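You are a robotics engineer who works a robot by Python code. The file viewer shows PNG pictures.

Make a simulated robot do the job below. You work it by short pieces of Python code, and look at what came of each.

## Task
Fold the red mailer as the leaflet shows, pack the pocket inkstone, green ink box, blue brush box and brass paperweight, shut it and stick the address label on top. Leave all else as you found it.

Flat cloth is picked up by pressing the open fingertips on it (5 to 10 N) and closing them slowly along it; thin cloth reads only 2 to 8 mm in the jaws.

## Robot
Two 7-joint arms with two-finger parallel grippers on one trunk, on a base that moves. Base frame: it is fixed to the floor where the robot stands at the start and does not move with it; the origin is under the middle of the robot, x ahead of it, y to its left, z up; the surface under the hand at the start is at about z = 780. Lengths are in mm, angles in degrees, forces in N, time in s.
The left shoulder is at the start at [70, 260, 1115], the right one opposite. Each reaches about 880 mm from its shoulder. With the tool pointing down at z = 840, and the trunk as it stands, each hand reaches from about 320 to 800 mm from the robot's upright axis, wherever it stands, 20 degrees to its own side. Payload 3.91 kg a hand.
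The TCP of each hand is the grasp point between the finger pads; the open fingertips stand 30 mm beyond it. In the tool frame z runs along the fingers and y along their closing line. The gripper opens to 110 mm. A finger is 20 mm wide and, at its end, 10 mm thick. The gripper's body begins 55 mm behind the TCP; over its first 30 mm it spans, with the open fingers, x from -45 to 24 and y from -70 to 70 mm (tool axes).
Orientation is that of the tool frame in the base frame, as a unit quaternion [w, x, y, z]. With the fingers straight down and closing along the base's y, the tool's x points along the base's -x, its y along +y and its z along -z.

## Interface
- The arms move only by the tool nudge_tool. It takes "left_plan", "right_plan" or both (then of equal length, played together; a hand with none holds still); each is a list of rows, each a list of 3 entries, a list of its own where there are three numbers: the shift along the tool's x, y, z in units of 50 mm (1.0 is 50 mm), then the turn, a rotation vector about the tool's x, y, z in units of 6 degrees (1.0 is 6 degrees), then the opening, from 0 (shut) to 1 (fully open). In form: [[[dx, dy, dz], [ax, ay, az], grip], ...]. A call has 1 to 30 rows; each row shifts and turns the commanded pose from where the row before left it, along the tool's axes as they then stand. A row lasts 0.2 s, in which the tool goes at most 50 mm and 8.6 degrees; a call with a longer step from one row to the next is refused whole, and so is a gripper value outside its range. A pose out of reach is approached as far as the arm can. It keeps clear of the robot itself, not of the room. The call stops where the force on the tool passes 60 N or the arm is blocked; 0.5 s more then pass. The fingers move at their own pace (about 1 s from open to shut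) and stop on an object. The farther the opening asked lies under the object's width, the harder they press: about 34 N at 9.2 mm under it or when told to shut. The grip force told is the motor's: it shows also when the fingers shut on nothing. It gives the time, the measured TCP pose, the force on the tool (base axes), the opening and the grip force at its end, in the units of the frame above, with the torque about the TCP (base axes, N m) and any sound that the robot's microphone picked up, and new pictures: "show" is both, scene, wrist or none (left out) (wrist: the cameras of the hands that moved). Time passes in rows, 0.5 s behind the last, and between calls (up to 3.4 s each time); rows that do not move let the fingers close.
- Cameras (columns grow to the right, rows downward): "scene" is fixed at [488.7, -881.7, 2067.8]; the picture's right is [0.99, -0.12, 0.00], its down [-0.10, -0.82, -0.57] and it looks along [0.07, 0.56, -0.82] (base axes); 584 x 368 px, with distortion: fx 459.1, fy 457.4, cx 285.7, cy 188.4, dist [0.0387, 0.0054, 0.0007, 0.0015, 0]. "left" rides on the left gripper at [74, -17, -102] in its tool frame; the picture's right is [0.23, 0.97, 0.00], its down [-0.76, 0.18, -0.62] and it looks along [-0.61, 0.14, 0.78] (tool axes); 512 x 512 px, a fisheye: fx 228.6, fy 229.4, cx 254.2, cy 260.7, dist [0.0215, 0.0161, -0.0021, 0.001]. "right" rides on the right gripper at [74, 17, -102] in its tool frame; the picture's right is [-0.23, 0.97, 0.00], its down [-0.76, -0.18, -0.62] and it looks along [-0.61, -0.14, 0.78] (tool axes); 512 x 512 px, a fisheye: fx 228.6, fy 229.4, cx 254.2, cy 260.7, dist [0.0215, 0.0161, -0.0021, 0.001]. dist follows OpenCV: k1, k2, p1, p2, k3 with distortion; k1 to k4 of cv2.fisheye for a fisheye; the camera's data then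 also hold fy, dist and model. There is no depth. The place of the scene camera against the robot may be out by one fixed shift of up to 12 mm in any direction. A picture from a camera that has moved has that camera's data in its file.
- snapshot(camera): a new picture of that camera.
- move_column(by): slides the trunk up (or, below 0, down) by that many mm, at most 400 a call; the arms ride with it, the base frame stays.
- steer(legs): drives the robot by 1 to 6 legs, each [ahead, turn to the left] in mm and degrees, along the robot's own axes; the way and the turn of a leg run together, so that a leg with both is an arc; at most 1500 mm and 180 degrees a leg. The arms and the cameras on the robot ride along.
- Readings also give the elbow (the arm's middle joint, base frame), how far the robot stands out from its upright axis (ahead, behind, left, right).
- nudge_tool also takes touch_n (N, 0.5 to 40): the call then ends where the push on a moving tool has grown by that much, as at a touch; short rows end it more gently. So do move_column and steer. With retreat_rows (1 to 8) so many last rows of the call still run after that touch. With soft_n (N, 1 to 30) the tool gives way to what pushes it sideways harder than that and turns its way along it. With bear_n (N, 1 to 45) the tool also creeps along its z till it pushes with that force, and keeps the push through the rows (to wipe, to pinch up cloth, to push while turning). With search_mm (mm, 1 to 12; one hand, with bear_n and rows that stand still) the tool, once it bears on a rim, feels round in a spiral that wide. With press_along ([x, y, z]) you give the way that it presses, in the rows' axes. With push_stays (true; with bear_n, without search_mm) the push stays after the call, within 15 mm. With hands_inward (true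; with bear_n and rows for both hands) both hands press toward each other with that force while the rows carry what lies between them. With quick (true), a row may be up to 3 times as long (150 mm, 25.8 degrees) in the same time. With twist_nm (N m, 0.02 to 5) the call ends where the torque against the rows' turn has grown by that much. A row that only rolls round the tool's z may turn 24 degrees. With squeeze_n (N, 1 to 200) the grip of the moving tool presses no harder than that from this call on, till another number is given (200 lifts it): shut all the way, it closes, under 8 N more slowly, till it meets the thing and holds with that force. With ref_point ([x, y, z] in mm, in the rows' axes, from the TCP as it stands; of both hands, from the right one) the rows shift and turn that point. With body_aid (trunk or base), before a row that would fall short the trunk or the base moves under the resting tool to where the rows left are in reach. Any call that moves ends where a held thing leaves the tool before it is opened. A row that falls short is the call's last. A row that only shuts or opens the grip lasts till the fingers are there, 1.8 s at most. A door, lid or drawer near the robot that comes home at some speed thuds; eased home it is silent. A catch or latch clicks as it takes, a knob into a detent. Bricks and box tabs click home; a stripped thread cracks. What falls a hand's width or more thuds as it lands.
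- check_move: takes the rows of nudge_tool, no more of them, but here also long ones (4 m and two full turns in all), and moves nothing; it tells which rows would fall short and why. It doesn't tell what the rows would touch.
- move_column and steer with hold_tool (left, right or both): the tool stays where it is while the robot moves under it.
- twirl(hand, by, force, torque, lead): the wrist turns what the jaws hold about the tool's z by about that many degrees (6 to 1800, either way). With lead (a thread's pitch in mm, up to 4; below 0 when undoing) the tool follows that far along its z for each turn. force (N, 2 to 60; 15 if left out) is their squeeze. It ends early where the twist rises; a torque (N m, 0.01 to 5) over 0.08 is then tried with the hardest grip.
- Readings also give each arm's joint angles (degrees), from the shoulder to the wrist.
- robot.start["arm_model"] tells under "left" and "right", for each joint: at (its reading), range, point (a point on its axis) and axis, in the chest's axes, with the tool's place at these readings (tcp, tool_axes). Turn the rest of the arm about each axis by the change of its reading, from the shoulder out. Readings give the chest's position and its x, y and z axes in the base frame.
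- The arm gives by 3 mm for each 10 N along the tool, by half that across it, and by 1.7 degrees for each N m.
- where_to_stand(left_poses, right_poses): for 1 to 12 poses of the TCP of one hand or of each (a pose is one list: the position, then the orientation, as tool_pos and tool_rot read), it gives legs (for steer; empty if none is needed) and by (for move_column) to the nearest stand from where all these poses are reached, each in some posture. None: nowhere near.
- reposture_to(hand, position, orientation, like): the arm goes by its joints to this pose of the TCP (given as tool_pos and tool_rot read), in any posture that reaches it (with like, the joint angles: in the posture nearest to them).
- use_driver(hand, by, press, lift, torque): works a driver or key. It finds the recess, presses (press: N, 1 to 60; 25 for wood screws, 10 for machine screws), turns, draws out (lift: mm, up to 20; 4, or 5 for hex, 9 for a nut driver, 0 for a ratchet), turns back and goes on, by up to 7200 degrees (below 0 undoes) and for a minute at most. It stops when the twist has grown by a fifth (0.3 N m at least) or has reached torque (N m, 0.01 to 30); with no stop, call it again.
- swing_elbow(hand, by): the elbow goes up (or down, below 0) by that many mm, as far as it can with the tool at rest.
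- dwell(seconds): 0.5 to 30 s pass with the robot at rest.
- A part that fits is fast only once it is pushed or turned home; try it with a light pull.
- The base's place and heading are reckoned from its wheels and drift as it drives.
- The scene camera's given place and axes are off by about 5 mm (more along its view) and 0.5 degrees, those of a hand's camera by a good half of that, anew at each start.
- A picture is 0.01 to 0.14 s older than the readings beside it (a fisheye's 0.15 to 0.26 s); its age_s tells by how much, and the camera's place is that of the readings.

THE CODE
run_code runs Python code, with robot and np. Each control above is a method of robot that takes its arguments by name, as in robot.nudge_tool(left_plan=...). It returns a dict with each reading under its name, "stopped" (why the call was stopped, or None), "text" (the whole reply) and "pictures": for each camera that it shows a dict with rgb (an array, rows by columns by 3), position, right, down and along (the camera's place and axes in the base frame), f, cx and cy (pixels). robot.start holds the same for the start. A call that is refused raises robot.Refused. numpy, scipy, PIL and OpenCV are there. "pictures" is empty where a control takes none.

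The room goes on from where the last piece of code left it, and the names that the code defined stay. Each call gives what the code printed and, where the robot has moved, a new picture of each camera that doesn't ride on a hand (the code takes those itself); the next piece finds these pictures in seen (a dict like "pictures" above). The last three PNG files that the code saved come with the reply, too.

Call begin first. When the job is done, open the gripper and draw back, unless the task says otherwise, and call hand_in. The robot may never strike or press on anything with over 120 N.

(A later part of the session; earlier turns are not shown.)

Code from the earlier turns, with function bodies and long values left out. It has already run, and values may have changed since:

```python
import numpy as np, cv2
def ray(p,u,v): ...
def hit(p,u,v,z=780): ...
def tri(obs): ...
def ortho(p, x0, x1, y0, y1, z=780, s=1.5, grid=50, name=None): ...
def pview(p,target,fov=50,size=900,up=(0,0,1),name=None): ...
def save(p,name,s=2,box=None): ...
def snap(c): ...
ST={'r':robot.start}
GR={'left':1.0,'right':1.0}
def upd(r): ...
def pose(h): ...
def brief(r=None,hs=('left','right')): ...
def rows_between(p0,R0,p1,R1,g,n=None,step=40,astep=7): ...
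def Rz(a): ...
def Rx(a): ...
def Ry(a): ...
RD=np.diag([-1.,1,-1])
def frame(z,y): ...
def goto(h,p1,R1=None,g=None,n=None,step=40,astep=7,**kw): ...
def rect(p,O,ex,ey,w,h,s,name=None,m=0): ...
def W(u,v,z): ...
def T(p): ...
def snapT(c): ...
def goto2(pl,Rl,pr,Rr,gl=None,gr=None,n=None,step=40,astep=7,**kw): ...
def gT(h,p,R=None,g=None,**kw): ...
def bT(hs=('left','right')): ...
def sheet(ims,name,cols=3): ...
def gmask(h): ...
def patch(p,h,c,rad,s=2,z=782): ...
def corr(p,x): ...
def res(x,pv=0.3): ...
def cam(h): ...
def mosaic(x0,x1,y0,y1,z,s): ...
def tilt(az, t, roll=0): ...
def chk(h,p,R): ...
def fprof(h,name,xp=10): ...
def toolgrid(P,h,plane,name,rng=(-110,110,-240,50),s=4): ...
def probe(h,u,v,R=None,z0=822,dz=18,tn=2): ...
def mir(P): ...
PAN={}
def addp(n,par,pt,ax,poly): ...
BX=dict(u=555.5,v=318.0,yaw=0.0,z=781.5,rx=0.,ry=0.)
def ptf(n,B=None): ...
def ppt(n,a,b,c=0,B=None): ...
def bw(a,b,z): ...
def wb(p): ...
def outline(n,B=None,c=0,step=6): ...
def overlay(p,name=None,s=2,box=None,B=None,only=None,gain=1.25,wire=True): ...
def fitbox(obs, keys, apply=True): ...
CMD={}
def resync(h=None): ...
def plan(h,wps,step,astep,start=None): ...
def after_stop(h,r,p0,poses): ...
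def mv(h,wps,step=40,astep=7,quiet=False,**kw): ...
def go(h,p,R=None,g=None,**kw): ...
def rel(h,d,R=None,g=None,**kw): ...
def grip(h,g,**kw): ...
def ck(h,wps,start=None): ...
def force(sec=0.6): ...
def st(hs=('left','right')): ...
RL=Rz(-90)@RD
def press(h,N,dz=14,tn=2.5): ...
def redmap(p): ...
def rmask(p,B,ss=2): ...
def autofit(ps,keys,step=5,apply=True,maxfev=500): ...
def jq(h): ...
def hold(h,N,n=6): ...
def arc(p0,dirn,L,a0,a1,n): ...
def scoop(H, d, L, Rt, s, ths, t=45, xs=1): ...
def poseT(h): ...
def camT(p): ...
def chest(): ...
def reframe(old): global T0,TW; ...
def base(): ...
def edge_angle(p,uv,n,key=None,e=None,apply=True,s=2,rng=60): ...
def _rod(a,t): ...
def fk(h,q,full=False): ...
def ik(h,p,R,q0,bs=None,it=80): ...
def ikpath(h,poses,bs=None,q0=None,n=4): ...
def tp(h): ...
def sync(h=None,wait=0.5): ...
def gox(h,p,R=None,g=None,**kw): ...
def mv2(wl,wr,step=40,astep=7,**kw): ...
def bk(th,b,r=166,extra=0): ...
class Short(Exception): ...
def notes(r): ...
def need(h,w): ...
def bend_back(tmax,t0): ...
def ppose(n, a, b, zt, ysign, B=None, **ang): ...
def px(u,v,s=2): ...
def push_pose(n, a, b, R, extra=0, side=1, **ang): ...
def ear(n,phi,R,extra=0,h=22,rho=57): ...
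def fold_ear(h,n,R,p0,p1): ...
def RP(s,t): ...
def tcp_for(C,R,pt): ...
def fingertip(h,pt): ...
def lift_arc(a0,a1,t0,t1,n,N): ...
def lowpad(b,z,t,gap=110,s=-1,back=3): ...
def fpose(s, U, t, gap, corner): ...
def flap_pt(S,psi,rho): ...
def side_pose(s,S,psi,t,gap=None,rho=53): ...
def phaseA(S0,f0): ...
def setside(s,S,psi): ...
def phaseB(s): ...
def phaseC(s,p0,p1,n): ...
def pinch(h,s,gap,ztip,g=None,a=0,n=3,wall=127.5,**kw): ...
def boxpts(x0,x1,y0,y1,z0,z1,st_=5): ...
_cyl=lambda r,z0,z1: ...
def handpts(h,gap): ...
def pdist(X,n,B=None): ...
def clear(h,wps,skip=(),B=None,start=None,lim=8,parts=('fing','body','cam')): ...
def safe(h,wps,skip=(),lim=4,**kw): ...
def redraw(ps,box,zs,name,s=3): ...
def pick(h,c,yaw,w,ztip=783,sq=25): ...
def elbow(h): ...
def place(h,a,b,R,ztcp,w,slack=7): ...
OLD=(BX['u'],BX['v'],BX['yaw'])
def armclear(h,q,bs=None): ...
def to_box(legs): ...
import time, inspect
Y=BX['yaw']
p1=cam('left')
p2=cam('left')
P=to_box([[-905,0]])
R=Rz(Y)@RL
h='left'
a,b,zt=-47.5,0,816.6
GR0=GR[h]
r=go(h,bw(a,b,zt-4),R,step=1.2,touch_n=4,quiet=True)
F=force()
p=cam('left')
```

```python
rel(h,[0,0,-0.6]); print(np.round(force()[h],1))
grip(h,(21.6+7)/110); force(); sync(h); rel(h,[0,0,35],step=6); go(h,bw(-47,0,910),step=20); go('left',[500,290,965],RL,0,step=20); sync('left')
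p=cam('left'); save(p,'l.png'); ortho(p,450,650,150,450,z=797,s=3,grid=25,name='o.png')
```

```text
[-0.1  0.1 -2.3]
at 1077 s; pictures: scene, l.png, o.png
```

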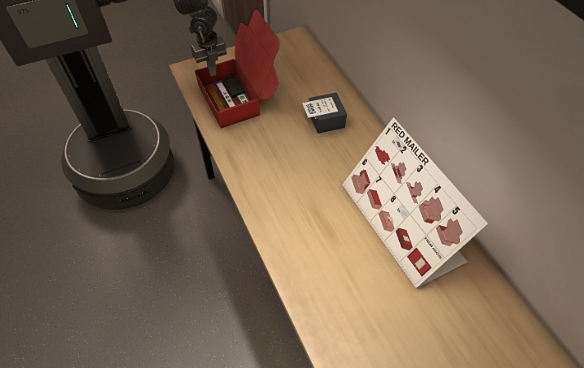

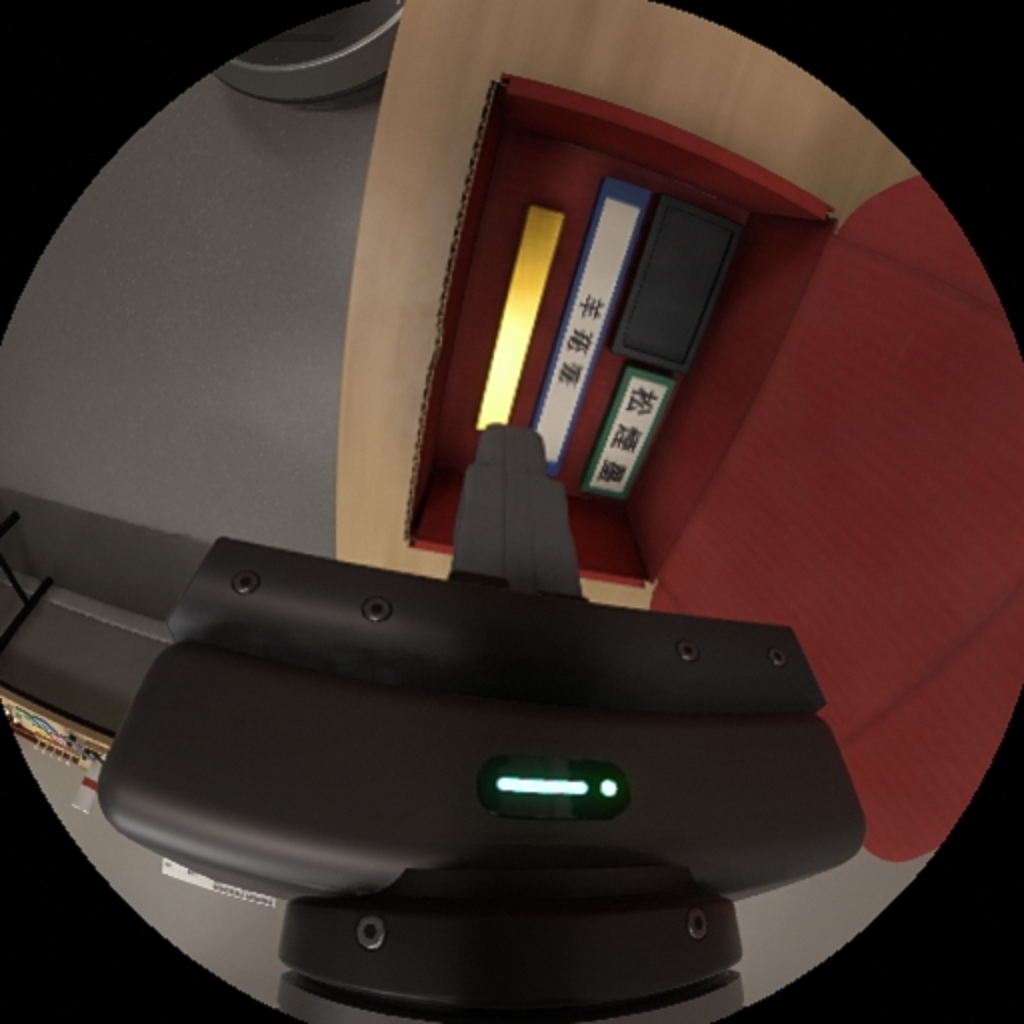

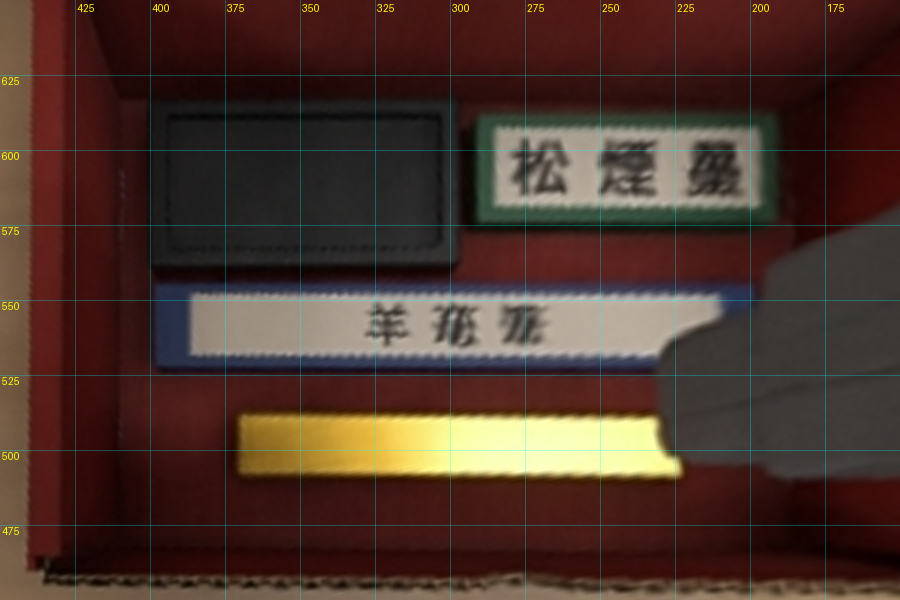

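```python
import types
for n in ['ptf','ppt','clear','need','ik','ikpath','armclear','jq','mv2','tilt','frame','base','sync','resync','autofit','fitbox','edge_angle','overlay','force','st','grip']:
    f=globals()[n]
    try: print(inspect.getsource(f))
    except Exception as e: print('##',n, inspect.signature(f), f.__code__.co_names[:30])
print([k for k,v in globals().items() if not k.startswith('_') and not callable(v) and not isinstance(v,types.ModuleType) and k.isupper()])
print(tp('right'),elbow('right'),elbow('left'))
```

```text
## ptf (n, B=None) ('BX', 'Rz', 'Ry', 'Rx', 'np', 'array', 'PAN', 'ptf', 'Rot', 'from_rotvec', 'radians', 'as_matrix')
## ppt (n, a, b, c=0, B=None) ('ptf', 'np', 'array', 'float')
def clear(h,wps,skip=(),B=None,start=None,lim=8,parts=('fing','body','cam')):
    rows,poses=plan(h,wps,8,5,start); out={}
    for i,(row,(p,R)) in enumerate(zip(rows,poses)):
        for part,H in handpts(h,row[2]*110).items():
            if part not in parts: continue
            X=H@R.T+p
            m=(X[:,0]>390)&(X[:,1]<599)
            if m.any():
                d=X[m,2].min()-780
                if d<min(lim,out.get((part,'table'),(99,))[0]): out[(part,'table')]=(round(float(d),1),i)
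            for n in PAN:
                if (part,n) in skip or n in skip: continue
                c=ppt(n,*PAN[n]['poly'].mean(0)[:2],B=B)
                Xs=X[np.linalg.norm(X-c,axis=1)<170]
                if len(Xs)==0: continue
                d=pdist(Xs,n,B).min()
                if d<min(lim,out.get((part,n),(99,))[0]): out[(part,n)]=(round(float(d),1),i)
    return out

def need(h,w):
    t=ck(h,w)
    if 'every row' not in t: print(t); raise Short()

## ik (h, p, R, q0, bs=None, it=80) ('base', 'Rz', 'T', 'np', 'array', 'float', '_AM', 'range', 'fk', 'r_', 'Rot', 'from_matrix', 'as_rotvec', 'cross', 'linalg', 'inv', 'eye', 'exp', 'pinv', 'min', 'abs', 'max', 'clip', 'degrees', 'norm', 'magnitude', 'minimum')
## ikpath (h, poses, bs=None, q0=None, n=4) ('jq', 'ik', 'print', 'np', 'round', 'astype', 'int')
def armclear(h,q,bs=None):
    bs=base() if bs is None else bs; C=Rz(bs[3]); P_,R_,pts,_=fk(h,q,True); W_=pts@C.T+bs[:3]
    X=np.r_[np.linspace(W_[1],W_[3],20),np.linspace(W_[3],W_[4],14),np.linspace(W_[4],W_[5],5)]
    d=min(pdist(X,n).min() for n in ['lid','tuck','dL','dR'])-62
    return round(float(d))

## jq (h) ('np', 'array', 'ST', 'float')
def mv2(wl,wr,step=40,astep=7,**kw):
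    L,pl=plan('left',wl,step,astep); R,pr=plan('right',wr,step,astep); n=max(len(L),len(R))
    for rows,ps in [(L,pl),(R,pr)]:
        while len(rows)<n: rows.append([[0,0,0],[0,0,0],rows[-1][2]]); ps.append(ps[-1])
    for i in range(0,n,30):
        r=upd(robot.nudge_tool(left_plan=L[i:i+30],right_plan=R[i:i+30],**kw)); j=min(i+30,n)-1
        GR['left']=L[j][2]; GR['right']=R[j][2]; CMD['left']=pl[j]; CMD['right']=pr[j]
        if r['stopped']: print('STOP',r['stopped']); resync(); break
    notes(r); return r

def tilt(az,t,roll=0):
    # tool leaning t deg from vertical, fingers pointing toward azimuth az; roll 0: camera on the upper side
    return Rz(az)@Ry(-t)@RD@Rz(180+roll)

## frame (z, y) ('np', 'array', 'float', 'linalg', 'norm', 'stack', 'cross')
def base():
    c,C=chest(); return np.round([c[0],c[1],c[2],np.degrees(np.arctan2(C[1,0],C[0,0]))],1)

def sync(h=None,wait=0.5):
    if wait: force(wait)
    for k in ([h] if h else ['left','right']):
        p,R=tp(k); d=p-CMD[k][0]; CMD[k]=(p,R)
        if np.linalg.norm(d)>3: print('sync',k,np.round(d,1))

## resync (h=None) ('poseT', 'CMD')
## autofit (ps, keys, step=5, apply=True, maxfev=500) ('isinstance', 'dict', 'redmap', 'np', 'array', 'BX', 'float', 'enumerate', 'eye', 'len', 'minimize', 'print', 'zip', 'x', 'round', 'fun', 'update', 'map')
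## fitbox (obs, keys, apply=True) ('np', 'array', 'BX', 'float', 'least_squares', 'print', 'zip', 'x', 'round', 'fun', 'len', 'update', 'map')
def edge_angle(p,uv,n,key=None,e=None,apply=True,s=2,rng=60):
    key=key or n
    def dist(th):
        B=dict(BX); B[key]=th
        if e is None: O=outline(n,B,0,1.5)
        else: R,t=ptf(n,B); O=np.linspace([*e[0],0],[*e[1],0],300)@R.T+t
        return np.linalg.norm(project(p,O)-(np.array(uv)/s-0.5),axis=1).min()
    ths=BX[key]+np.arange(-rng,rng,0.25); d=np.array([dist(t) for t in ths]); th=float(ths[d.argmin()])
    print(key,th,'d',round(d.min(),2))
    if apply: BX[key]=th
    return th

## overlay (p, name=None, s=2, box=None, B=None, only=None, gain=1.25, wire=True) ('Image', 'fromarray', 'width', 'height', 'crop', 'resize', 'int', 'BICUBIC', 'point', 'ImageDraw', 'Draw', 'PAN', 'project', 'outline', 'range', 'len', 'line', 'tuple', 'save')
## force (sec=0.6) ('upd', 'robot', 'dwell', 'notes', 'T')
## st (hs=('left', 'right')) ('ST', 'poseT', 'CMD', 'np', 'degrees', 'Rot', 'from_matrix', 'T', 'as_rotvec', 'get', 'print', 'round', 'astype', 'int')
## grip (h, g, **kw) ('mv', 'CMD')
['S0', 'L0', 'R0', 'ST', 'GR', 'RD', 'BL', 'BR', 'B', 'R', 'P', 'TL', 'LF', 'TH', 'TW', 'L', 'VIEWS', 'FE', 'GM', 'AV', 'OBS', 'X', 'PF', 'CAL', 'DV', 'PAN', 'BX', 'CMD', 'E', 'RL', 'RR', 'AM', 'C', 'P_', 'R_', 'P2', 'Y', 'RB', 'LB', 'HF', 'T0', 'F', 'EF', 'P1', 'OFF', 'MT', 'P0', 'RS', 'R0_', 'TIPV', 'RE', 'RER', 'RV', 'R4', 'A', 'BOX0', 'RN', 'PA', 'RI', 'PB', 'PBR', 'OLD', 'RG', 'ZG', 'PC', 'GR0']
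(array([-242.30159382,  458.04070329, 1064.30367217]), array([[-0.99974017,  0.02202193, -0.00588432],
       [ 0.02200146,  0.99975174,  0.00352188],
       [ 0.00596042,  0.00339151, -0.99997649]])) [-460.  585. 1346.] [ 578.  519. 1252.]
at 1077 s; pictures: none, as the robot has not moved
```

```python
for n in ['lid','tuck','dL','B','F','spL','IL']:
    print(n,{k:(np.round(v,1).tolist() if hasattr(v,'shape') else v) for k,v in PAN[n].items()})
print({k:(v.min(0).round().tolist(),v.max(0).round().tolist()) for k,v in handpts('left',0).items()})
print({h:[j['range'] for j in robot.start['arm_model'][h]['joints']] if 'joints' in robot.start['arm_model'][h] else robot.start['arm_model'][h].keys() for h in ['left','right']})
print(jq('left'),jq('right'))
print(ST['r']['text'])
import dis
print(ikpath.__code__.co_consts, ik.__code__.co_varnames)
```

```text
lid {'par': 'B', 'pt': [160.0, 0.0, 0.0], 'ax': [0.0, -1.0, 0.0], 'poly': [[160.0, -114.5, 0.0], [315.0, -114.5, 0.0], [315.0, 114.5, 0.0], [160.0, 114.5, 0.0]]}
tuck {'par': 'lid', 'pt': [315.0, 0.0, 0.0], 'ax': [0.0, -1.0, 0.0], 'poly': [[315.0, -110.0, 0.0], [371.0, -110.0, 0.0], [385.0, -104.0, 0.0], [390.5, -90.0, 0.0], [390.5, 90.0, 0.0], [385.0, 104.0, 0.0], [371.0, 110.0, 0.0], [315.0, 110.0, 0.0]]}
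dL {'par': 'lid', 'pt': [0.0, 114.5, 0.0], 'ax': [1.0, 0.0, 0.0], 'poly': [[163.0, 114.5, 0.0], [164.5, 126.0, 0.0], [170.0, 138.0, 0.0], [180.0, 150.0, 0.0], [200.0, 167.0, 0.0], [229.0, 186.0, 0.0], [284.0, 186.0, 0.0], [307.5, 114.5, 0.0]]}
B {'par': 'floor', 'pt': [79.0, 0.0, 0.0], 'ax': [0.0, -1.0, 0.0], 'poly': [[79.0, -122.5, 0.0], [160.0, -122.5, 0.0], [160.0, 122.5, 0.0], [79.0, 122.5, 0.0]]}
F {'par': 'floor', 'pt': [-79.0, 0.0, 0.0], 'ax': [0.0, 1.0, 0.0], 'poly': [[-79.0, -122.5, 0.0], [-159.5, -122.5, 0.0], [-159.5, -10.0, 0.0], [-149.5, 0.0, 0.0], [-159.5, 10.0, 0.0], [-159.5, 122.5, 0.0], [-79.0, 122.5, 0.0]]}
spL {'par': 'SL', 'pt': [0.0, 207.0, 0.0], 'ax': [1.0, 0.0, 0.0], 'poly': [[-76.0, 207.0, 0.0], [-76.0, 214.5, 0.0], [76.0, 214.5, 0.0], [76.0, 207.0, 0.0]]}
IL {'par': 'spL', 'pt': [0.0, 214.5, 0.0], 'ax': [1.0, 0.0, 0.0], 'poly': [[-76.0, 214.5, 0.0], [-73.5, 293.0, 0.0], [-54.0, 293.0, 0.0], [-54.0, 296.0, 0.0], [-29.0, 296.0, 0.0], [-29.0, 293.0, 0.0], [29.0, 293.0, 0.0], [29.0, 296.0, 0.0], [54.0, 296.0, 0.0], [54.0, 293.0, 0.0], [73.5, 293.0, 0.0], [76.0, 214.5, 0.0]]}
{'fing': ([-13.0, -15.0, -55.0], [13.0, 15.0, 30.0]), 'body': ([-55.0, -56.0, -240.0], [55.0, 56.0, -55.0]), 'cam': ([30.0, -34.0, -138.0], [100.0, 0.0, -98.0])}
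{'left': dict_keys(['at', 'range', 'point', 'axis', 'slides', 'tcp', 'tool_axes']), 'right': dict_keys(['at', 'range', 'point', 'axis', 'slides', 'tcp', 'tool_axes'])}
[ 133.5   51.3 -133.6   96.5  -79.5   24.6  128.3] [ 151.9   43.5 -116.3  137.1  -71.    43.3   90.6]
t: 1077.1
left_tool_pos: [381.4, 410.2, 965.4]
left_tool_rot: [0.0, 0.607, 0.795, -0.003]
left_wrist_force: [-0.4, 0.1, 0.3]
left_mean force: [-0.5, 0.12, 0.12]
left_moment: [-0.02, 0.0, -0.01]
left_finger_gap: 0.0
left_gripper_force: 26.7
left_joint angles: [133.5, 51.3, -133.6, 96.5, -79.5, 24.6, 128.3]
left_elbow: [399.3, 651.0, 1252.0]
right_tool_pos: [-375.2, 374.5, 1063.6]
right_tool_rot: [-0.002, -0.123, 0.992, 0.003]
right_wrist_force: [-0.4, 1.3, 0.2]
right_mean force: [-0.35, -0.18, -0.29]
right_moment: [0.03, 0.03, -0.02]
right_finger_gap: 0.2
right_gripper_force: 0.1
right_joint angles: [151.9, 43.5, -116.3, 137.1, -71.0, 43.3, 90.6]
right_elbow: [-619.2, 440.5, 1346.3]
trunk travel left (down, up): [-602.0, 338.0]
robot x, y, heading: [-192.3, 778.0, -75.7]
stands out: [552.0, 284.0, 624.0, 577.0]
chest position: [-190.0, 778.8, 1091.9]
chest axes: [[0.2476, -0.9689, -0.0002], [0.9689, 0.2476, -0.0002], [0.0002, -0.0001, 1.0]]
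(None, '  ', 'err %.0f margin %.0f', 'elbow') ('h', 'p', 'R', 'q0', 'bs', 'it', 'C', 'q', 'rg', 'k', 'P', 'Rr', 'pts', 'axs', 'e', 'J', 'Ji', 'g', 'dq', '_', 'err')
at 1077 s; pictures: none, as the robot has not moved
```

```python
print(robot.start['arm_model']['left']['range'],robot.start['arm_model']['right']['range'])
def LA(th,B=None): # lid fold angle for opening angle th
    return 180-(B if B is not None else BX['B'])-th
def dpose(h,th,ang,gam=40,s=110,d=50,back=0,B=None,**kw):
    n='dL' if h=='left' else 'dR'; sg=1 if h=='left' else -1; g=np.radians(gam)
    zt=np.array([-np.cos(g),-sg*np.sin(g),0]); Bv=BX['B'] if B is None else B
    p,R=ppose(n,160+s,sg*(114.5+d),zt,sg,**{'lid':LA(th,Bv),n:ang},**kw) if B is None else ppose(n,160+s,sg*(114.5+d),zt,sg,dict(BX,B=B),**{'lid':LA(th,Bv),n:ang},**kw)
    return p-back*R[:,2],R
q,e,m=None,None,None
print(ik('left',*dpose('left',70,0),jq('left'),np.array([50,296,1050,0])))
for th,an in [(70,0),(82,50),(82,95),(50,95)]:
    p,R=dpose('left',th,an); print(th,an,np.round(p),np.round(R[:,2],2),np.round(R[:,0],2))
print('wall top',ppt('spL',0,210,-1.5),'hinge',ppt('lid',160,0))
```

```text
[[-66.0, 170.0], [-23.0, 147.0], [-147.0, 147.0], [2.0, 144.0], [-84.0, 84.0], [-115.0, 115.0], [-172.0, 172.0]] [[-66.0, 170.0], [-23.0, 147.0], [-147.0, 147.0], [2.0, 144.0], [-84.0, 84.0], [-115.0, 115.0], [-172.0, 172.0]]
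(array([ 76.31700068,  38.23259887, -39.901872  , 109.80458174, -84.        ,   1.85131106, 172.        ]), np.float64(366.38240875669953), np.float64(0.0), array([ 426.17076881,  774.76697625, 1000.06169352]))
70 0 [597. 460. 966.] [ 0.26 -0.64 -0.72] [-0.22 -0.77  0.6 ]
82 50 [581. 443. 966.] [ 0.59 -0.42 -0.69] [ 0.49 -0.49  0.72]
82 95 [569. 406. 964.] [ 0.74  0.05 -0.67] [0.67 0.06 0.74]
50 95 [525. 406. 914.] [ 0.98  0.05 -0.18] [0.17 0.07 0.98]
wall top [548.79692945 418.0717188  865.        ] hinge [633.69703908 295.7350467  862.24809486]
at 1077 s; pictures: none, as the robot has not moved
```

```python
rng=np.random.default_rng(0)
RG_=np.array(robot.start['arm_model']['left']['range'])
def ikms(h,p,R,bs,n=12):
    out=[]
    for i in range(n):
        q0=RG_[:,0]+(RG_[:,1]-RG_[:,0])*rng.uniform(.15,.85,7)
        q,e,m,el=ik(h,p,R,q0,bs)
        if e<2: out.append((round(float(m)),np.round(q).astype(int).tolist(),np.round(el).astype(int).tolist()))
    return sorted(out,reverse=True)
t0=time.time()
for bs in [(50,296,1050,0),(-20,296,1050,0),(50,296,1150,0),(50,296,950,0)]:
    print(bs)
    for th,an in [(70,0),(82,95),(50,95)]:
        o=ikms('left',*dpose('left',th,an),np.array(bs,float)); print('  ',th,an,o[:3])
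print(time.time()-t0)
```

```text
(50, 296, 1050, 0)
   70 0 [(32, [109, 49, -96, 112, -48, 14, -113], [380, 819, 1134]), (32, [109, 48, -97, 112, -47, 14, -113], [379, 819, 1137]), (32, [108, 49, -95, 112, -48, 14, -113], [380, 819, 1134])]
   82 95 [(14, [138, 2, -124, 130, -65, -20, 37], [387, 545, 1319]), (14, [138, 2, -124, 130, -65, -20, 37], [387, 545, 1319])]
   50 95 []
(-20, 296, 1050, 0)
   70 0 [(41, [112, 41, -106, 96, -41, 22, -119], [335, 783, 1157]), (40, [113, 41, -107, 96, -40, 22, -118], [335, 782, 1159]), (40, [110, 42, -102, 96, -44, 21, -120], [338, 784, 1146])]
   82 95 [(20, [131, 7, -124, 115, -64, -20, 20], [348, 578, 1284]), (20, [131, 7, -124, 115, -64, -20, 20], [348, 578, 1284]), (20, [131, 7, -124, 115, -64, -20, 20], [348, 578, 1284])]
   50 95 [(7, [86, 26, -106, 131, -2, -108, -70], [402, 693, 1015]), (7, [80, 27, -98, 131, -9, -108, -70], [396, 699, 986]), (7, [63, 25, -73, 131, -33, -108, -69], [370, 692, 898])]
(50, 296, 1150, 0)
   70 0 [(32, [90, 49, -89, 112, -47, 4, -123], [390, 823, 1153]), (31, [100, 49, -103, 113, -38, 6, -120], [389, 821, 1189]), (31, [97, 49, -99, 113, -41, 5, -121], [389, 822, 1177])]
   82 95 [(14, [123, -4, -131, 129, -70, -34, 47], [444, 503, 1340]), (14, [123, -4, -131, 129, -70, -34, 47], [444, 503, 1340]), (14, [123, -4, -131, 129, -70, -34, 47], [444, 503, 1340])]
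   50 95 [(11, [-2, -10, -44, 133, 62, -33, 136], [128, 470, 780]), (11, [-2, -10, -44, 133, 62, -33, 136], [128, 470, 780]), (11, [-2, -10, -44, 133, 62, -33, 136], [128, 470, 780])]
(50, 296, 950, 0)
   70 0 [(37, [126, 45, -103, 107, -46, 26, -107], [357, 805, 1112]), (10, [-44, 137, 59, 108, -32, 29, -103], [337, 794, 1152]), (10, [-44, 137, 59, 108, -32, 29, -103], [337, 794, 1152])]
   82 95 [(19, [148, 9, -118, 124, -65, -5, 25], [331, 588, 1264]), (19, [148, 9, -118, 124, -65, -5, 25], [331, 588, 1264]), (19, [148, 9, -118, 124, -65, -5, 25], [331, 588, 1264])]
   50 95 []
9.10406231880188
at 1077 s; pictures: none, as the robot has not moved
```

```python
def pathq(h,poses,bs,q0):
    q=np.array(q0,float); out=[]
    for p,R in poses:
        q,e,m,el=ik(h,p,R,q,np.array(bs,float)); out.append((round(float(e)),round(float(m)),np.round(q).astype(int).tolist(),np.round(el).astype(int).tolist()))
    return out
seq=[(70,0),(74,15),(78,30),(82,45),(82,60),(82,78),(82,95),(72,95),(62,95),(52,95)]
for bs in [(-80,296,1050,0),(-130,296,1050,0),(-100,296,980,0),(-100,296,1110,0)]:
    o=pathq('left',[dpose('left',*x,gam=42) for x in seq],bs,[112,41,-106,96,-41,22,-119]); print(bs,[x[:2] for x in o],o[0][2:],o[-1][2:])
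def pclear(h,p,R,g,B,skip=(),lim=25):
    out={}
    for part,H in handpts(h,g).items():
        X=H@R.T+p
        d=X[X[:,0]>385,2].min()-780 if (X[:,0]>385).any() else 99
        if d<lim: out[(part,'table')]=round(float(d),1)
        for n in PAN:
            if (part,n) in skip: continue
            d=pdist(X,n,B).min()
            if d<lim: out[(part,n)]=round(float(d),1)
    return out
for gam in (35,42,50):
  for tk in (74,):
    for th,an in [(70,0),(82,50),(82,95),(60,95),(50,95)]:
        B=dict(BX,lid=LA(th),dL=an,dR=an,tuck=tk)
        print(gam,th,an,pclear('left',*dpose('left',th,an,gam=gam),3,B,skip=[('fing','dL')]), pclear('left',*dpose('left',th,an,gam=gam,back=50),20,B,skip=[('fing','dL')]))
```

```text
(-80, 296, 1050, 0) [(0, 41), (0, 43), (0, 42), (0, 39), (0, 35), (0, 28), (0, 21), (0, 17), (0, 9), (65, 0)] ([109, 35, -106, 79, -41, 31, -126], [303, 747, 1147]) ([120, -22, -147, 118, -84, -53, 78], [302, 402, 1201])
(-130, 296, 1050, 0) [(0, 36), (0, 44), (0, 43), (0, 40), (0, 37), (0, 30), (0, 22), (0, 20), (0, 15), (0, 3)] ([108, 27, -111, 62, -39, 40, -130], [277, 700, 1148]) ([114, -5, -137, 106, -81, -61, 46], [292, 502, 1182])
(-100, 296, 980, 0) [(0, 37), (0, 41), (0, 40), (0, 37), (0, 34), (0, 28), (0, 21), (0, 20), (0, 15), (0, 5)] ([116, 29, -110, 68, -42, 41, -125], [284, 717, 1121]) ([128, -9, -139, 117, -79, -52, 53], [277, 480, 1190])
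(-100, 296, 1110, 0) [(0, 40), (0, 46), (0, 45), (0, 42), (0, 38), (0, 30), (0, 21), (0, 17), (0, 8), (95, 0)] ([102, 33, -107, 73, -37, 30, -130], [299, 735, 1172]) ([109, -19, -147, 108, -84, -58, 75], [310, 415, 1200])
35 70 0 {('fing', 'lid'): 23.1} {}
35 82 50 {('fing', 'lid'): 23.1, ('body', 'tuck'): 15.5} {}
35 82 95 {('fing', 'lid'): 22.0, ('fing', 'tuck'): 10.4, ('body', 'tuck'): -1.3} {('fing', 'tuck'): 5.8}
35 60 95 {('fing', 'lid'): 22.0, ('fing', 'tuck'): 10.4, ('body', 'tuck'): -1.3} {('fing', 'tuck'): 5.8}
35 50 95 {('fing', 'lid'): 22.0, ('fing', 'tuck'): 10.4, ('body', 'F'): 22.1, ('body', 'tuck'): -1.3, ('body', 'eFL'): 24.2, ('body', 'SL'): 22.6, ('body', 'spL'): 24.0, ('body', 'IL'): 24.2} {('fing', 'tuck'): 5.8}
42 70 0 {('fing', 'lid'): 21.0} {}
42 82 50 {('fing', 'lid'): 21.0, ('body', 'tuck'): 22.9} {}
42 82 95 {('fing', 'lid'): 19.9, ('fing', 'tuck'): 14.9, ('body', 'tuck'): -1.1} {('fing', 'tuck'): 13.9}
42 60 95 {('fing', 'lid'): 19.9, ('fing', 'tuck'): 14.9, ('body', 'tuck'): -1.1} {('fing', 'tuck'): 13.9}
42 50 95 {('fing', 'lid'): 19.9, ('fing', 'tuck'): 14.9, ('body', 'F'): 13.8, ('body', 'tuck'): -1.1, ('body', 'eFL'): 16.0, ('body', 'SL'): 14.2, ('body', 'spL'): 15.3, ('body', 'IL'): 15.5} {('fing', 'tuck'): 13.9}
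50 70 0 {('fing', 'lid'): 19.1} {}
50 82 50 {('fing', 'lid'): 19.1} {}
50 82 95 {('fing', 'lid'): 18.0, ('fing', 'tuck'): 21.1, ('body', 'tuck'): 6.1} {('fing', 'tuck'): 22.8}
50 60 95 {('fing', 'lid'): 18.0, ('fing', 'tuck'): 21.1, ('body', 'tuck'): 6.1} {('fing', 'tuck'): 22.8}
50 50 95 {('fing', 'lid'): 18.0, ('fing', 'tuck'): 21.1, ('body', 'F'): 5.5, ('body', 'tuck'): 6.1, ('body', 'eFL'): 8.0, ('body', 'SL'): 5.9, ('body', 'spL'): 5.3, ('body', 'IL'): 5.7} {('fing', 'tuck'): 22.8}
at 1077 s; pictures: none, as the robot has not moved
```

```python
def simseq(h,seq,skip=(),lim=15):
    out={}
    for i,(p,R,g,B) in enumerate(seq):
        for k,d in pclear(h,p,R,g,B,skip,lim).items():
            if d<out.get(k,(99,))[0]: out[k]=(d,i)
    return out
Rp=tilt(-90,35)
print(np.round(Rp,2))
ths=list(range(114,44,-7))+[45]
seq=[]
for th in ths:
    B=dict(BX,lid=LA(th)); 
    if th>=88:
        e=ppt('tuck',390.5,50,-1.5,B=B); p=e+np.array([11,0,0])+Rp[:,2]*(15-30)
    else: p=push_pose('tuck',372,45,Rp,0,1,lid=LA(th))
    seq.append((p,Rp,0,B)); print(th,np.round(p),pclear('left',p,Rp,0,B,lim=15))
w=[([500,340,1150],Rp),([755,350,1150],),(seq[0][0]+[25,0,0],)]+[(s[0],) for s in seq]
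print(clear('left',w[:3],lim=20)); print(ck('left',w))
```

```text
[[ 0.   -1.    0.  ]
 [-0.82 -0.   -0.57]
 [ 0.57  0.   -0.82]]
114 [ 740.  354. 1084.] {('fing', 'tuck'): 0.9}
107 [ 714.  354. 1095.] {('fing', 'tuck'): 0.9}
100 [ 686.  354. 1101.] {('fing', 'tuck'): 0.9}
93 [ 658.  354. 1105.] {('fing', 'tuck'): 1.0}
86 [ 631.  358. 1099.] {('fing', 'tuck'): 0.0}
79 [ 606.  358. 1097.] {('fing', 'tuck'): -0.0}
72 [ 581.  358. 1092.] {('fing', 'tuck'): 0.0}
65 [ 556.  358. 1084.] {('fing', 'tuck'): 0.0}
58 [ 533.  358. 1074.] {('fing', 'tuck'): -0.0}
51 [ 510.  358. 1060.] {('fing', 'tuck'): -0.0}
45 [ 493.  358. 1046.] {('fing', 'tuck'): 0.0}
{}
left hand would fall short: row 9, 10, 11, 12, 13, 14, 15, 16, 17, 18, 19, 20 (row 9: joint 1, 5 at its end (1 is at the shoulder); short by 125.0 mm and 0.0 degrees; another posture of the arm reaches the last pose; with body_aid the robot looks for a place from which the rows are in reach)
at 1077 s; pictures: scene
```

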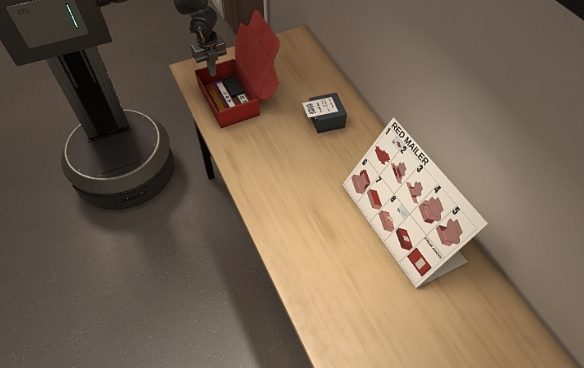

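```python
Rp=tilt(-90,35,180)
seq=[]
for th in ths:
    B=dict(BX,lid=LA(th)); 
    if th>=88:
        e=ppt('tuck',390.5,50,-1.5,B=B); p=e+np.array([11,0,0])+Rp[:,2]*(15-30)
    else: p=push_pose('tuck',372,45,Rp,0,1,lid=LA(th))
    seq.append((p,Rp,0,B))
print(simseq('left',seq,lim=25))
w=[([500,340,1140],Rp),([755,355,1140],),(seq[0][0]+[22,0,0],)]+[(s[0],) for s in seq]
print(clear('left',w[:3],lim=20)); print(ck('left',w))
```

```text
{('fing', 'tuck'): (0.0, 4)}
{}
left hand would fall short: row 3, 4, 5, 6, 7, 8, 9, 10, 11, 12, 13, 14 (row 3: joint 1, 5 at its end (1 is at the shoulder); short by 113.0 mm and 0.0 degrees; another posture of the arm reaches the last pose; with body_aid the robot looks for a place from which the rows are in reach)
at 1077 s; pictures: scene
```

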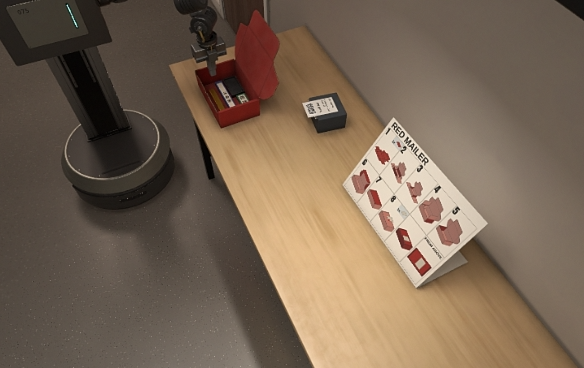

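```python
r=upd(robot.move_column(by=170)); resync(); sync(); print(base(),tp('left')[0])
for t in (35,20):
    Rp=tilt(-90,t,180); seq=[]
    for th in ths:
        B=dict(BX,lid=LA(th)); 
        if th>=88:
            e=ppt('tuck',390.5,50,-1.5,B=B); p=e+np.array([11,0,0])+Rp[:,2]*(15-30)
        else: p=push_pose('tuck',372,45,Rp,0,1,lid=LA(th))
        seq.append((p,Rp,0,B))
    print(simseq('left',seq,lim=25))
    w=[([560,330,1140],Rp),([755,350,1140],),(seq[0][0]+[22,0,0],)]+[(s[0],) for s in seq]
    print(t,clear('left',w[:3],lim=25)); print(ck('left',w))
```

```text
[  43.9  797.7 1261.3  -91. ] [ 497.18751286  290.72213504 1135.96723636]
{('fing', 'tuck'): (0.0, 4)}
35 {('fing', 'tuck'): (20.1, 42)}
every row is in reach
{('fing', 'tuck'): (0.0, 4)}
20 {('fing', 'tuck'): (21.3, 38)}
every row is in reach
at 1080 s; pictures: scene
```

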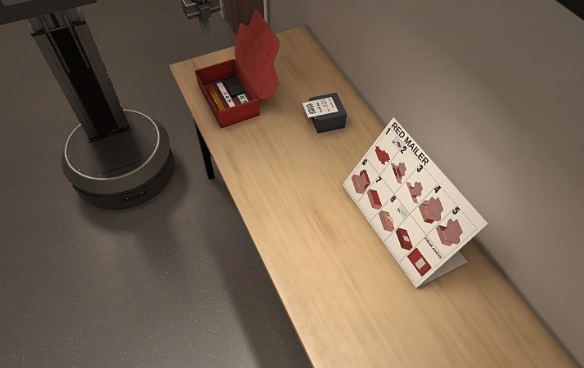

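```python
mv('left',w[:2],step=25); sync('left'); p=cam('left'); overlay(p,'l.png'); print(np.round(tp('left')[0]))
```

```text
sync left [3.2 0.8 3.7]
[ 758.  351. 1144.]
at 1083 s; pictures: scene, l.png
```

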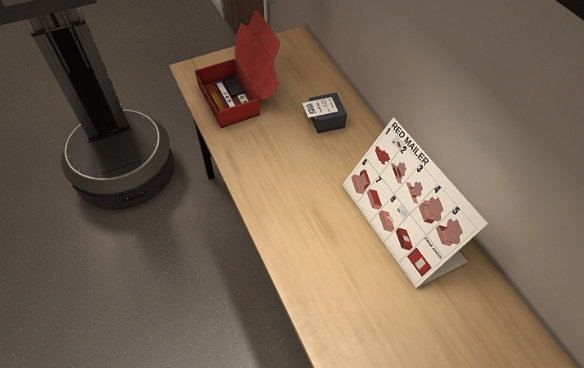

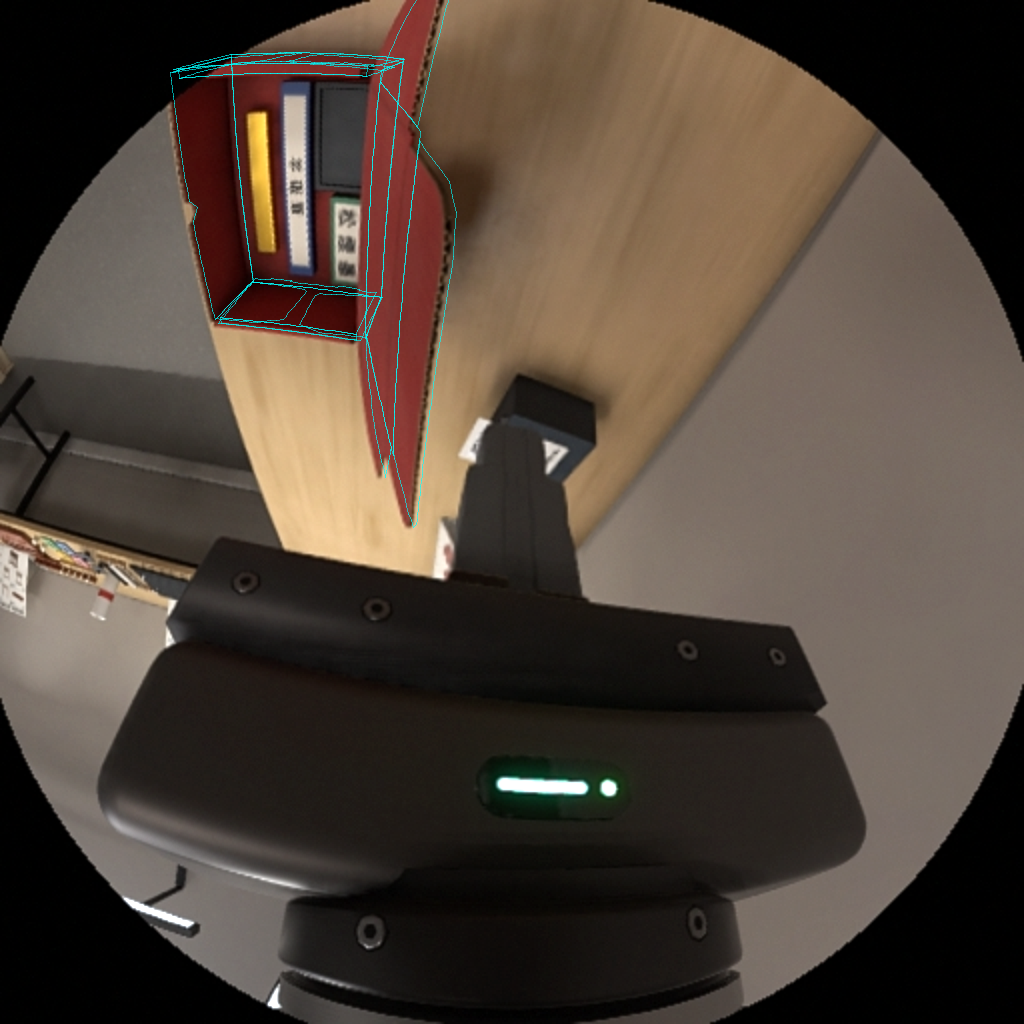

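```python
mv('left',[(seq[0][0]+[20,0,-2],Rp)],step=15)
r=mv('left',[(s[0]+[0,0,-2],Rp) for s in seq[:8]],step=10); print(np.round(force()['left'],1))
BX['lid']=LA(ths[7]); p=cam('left'); overlay(p,'l0.png')
r=mv('left',[(s[0],Rp) for s in seq[8:]],step=8); print(np.round(force()['left'],1))
BX['lid']=LA(45); p=cam('left'); overlay(p,'l.png')
```

```text
[ 1.2 -0.4 -0.5]
[ 1.2 -1.   0.5]
at 1093 s; pictures: scene, l0.png, l.png
```

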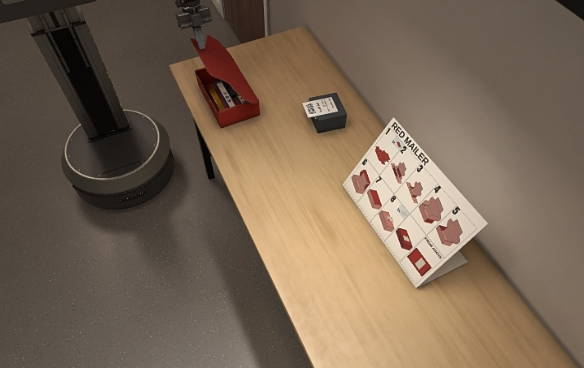

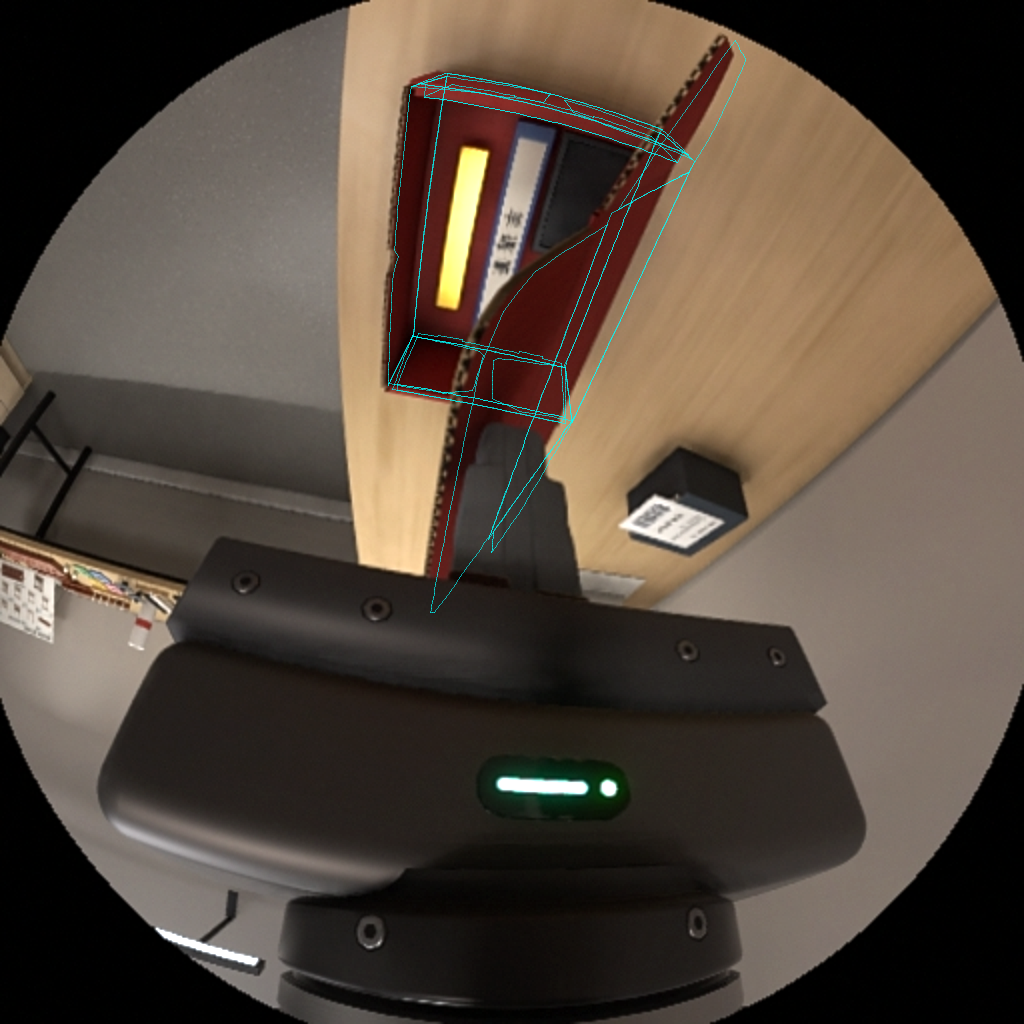

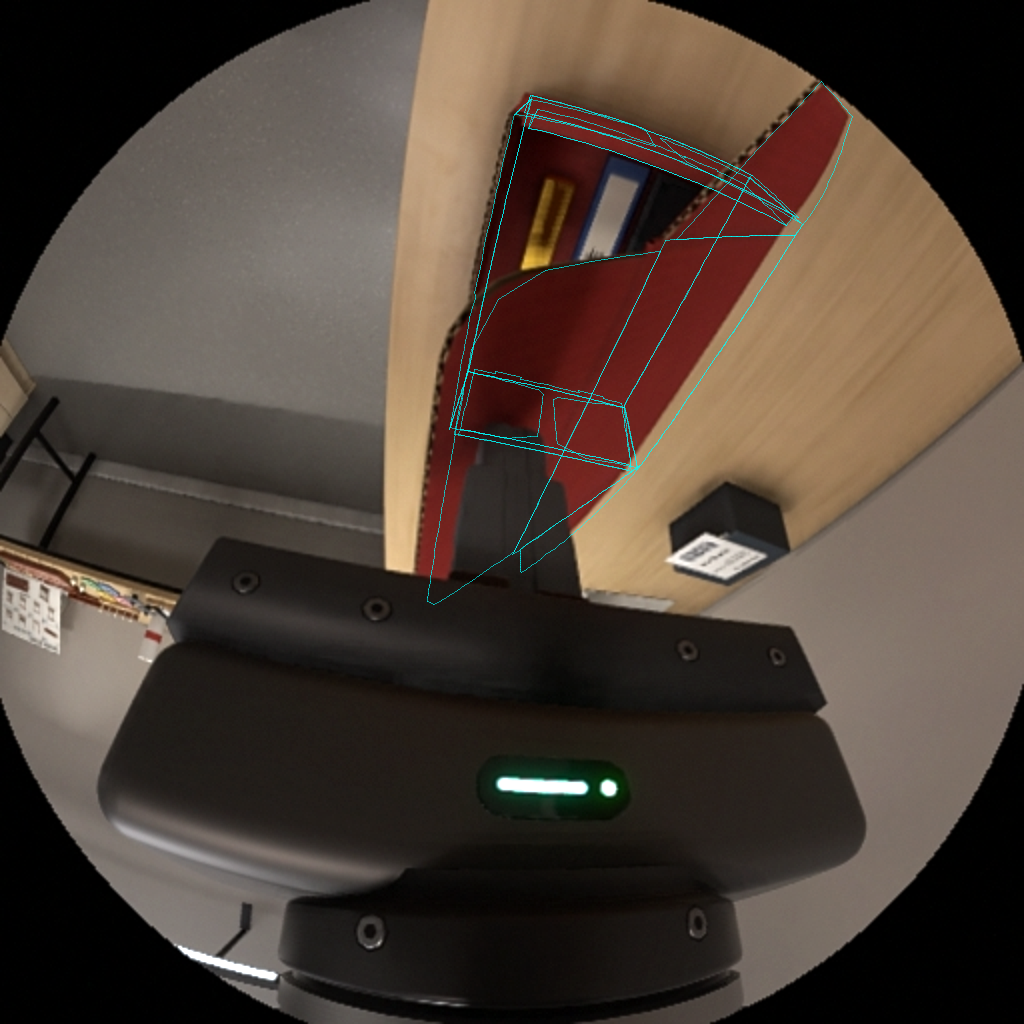

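```python
mv('left',[(s[0]+[0,0,2],Rp) for s in seq[-2:3:-1]],step=12)
go('left',CMD['left'][0]+[15,0,50],step=20); sync('left'); p1=cam('left')
go('left',[560,400,1150],step=25); sync('left'); p2=cam('left')
BX['lid']=LA(76); autofit([p1,p2],['lid','B','u','v','yaw'],step=4); autofit([p1,p2],['lid','B','u','v','yaw','tuck','dL'],step=2)
overlay(p1,'l0.png'); overlay(p2,'l.png'); print(180-BX['B']-BX['lid'])
```

```text
>> left hand out of reach, approached as far as the arm can : row 3 (row 3: joint 3, 5 at its end (1 is at the shoulder); short by 8.0 mm and 0.0 degrees)
Traceback (most recent call last):
  File "code118", line 2, in <module>
    go('left',CMD['left'][0]+[15,0,50],step=20); sync('left'); p1=cam('left')
    ~~^^^^^^^^^^^^^^^^^^^^^^^^^^^^^^^^^^^^^^^^^
  File "code41", line 8, in notes
    if bad: resync(); raise Short()
                      ^^^^^^^^^^^^^
Short
at 1098 s; pictures: scene
```

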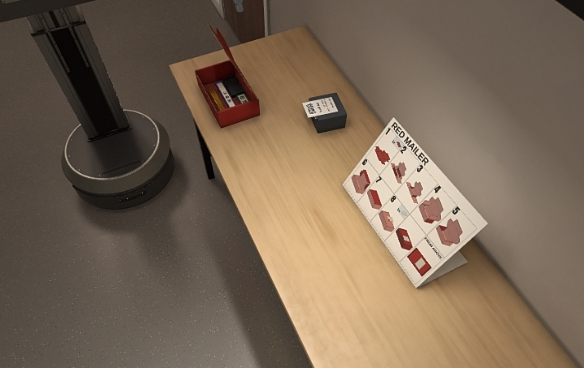

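```python
sync('left'); st(['left']); p1=cam('left')
BX['lid']=LA(76); autofit([p1],['lid','B'],step=4); autofit([p1],['lid','B','u','v','yaw'],step=2)
overlay(p1,'l0.png'); print(180-BX['B']-BX['lid'],base())
```

```text
left [ 641.4  351.5 1145.9] err [ 0.1  2.2 -1.6] [ 0.  0. -0.] F [0.6 0.1 0.2] gap 0.0 gf 26.2 J [ 162   80 -147  101  -84    6  107]
fit {'lid': 20.7, 'B': 92.1} cost 8288 -> 779
fit {'lid': 20.5, 'B': 91.5, 'u': 544.1, 'v': 295.5, 'yaw': -1.3} cost 779 -> 453
68.04169989782486 [  43.1  797.7 1269.3  -91. ]
at 1099 s; pictures: scene, l0.png
```

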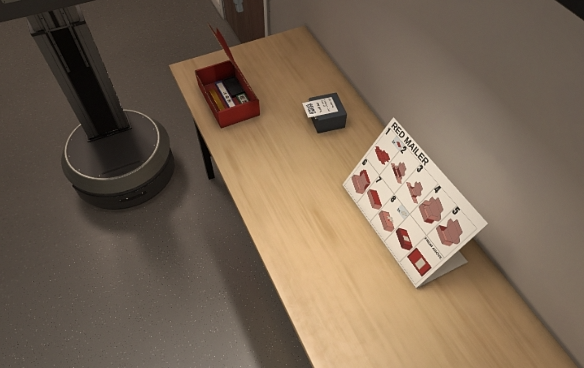

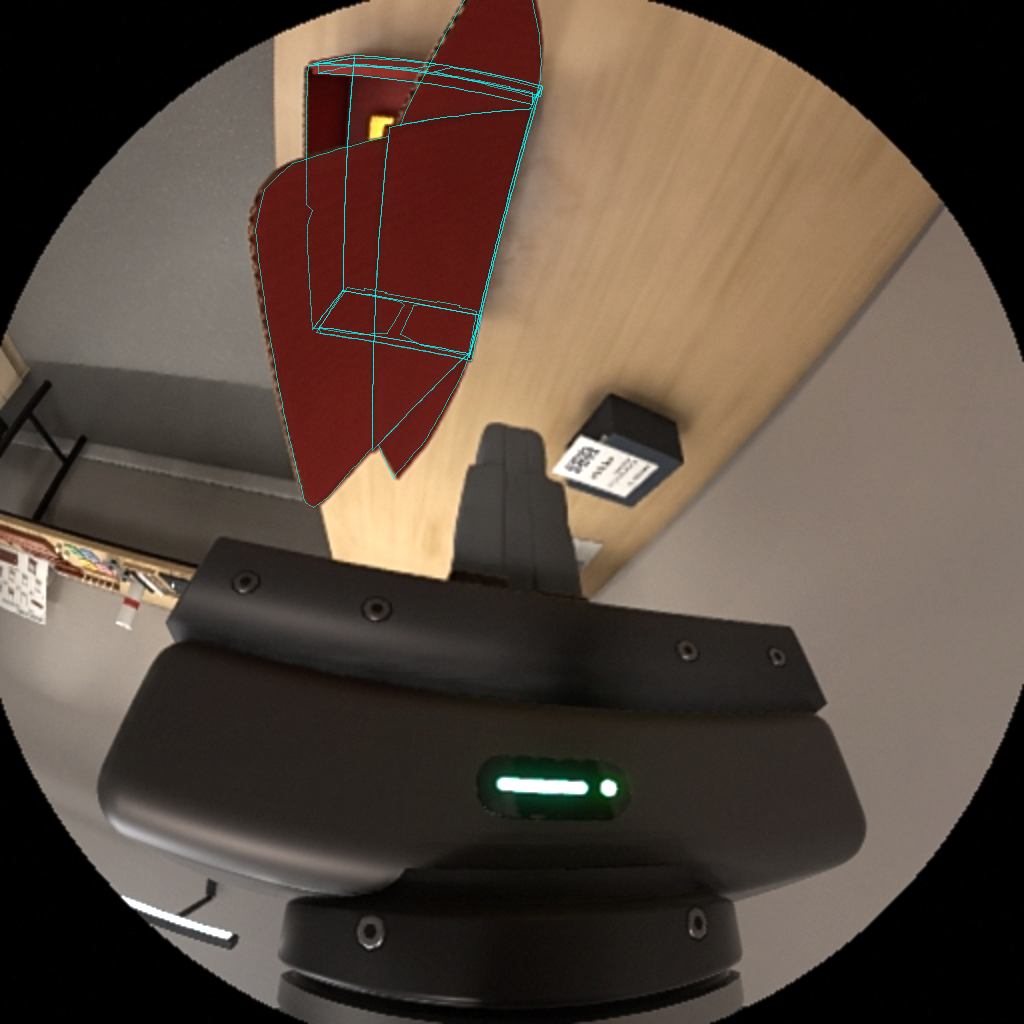

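```python
BX.update(u=OLD[0],v=OLD[1],yaw=OLD[2],B=89.5,lid=22)
w=[([600,300,1150],RL),([450,350,1170],Rz(-135)@RD),([370,440,1190],Rz(180)@RD)]
print(clear('left',w,lim=30)); print(ck('left',w))
```

```text
{}
every row is in reach
at 1099 s; pictures: scene
```

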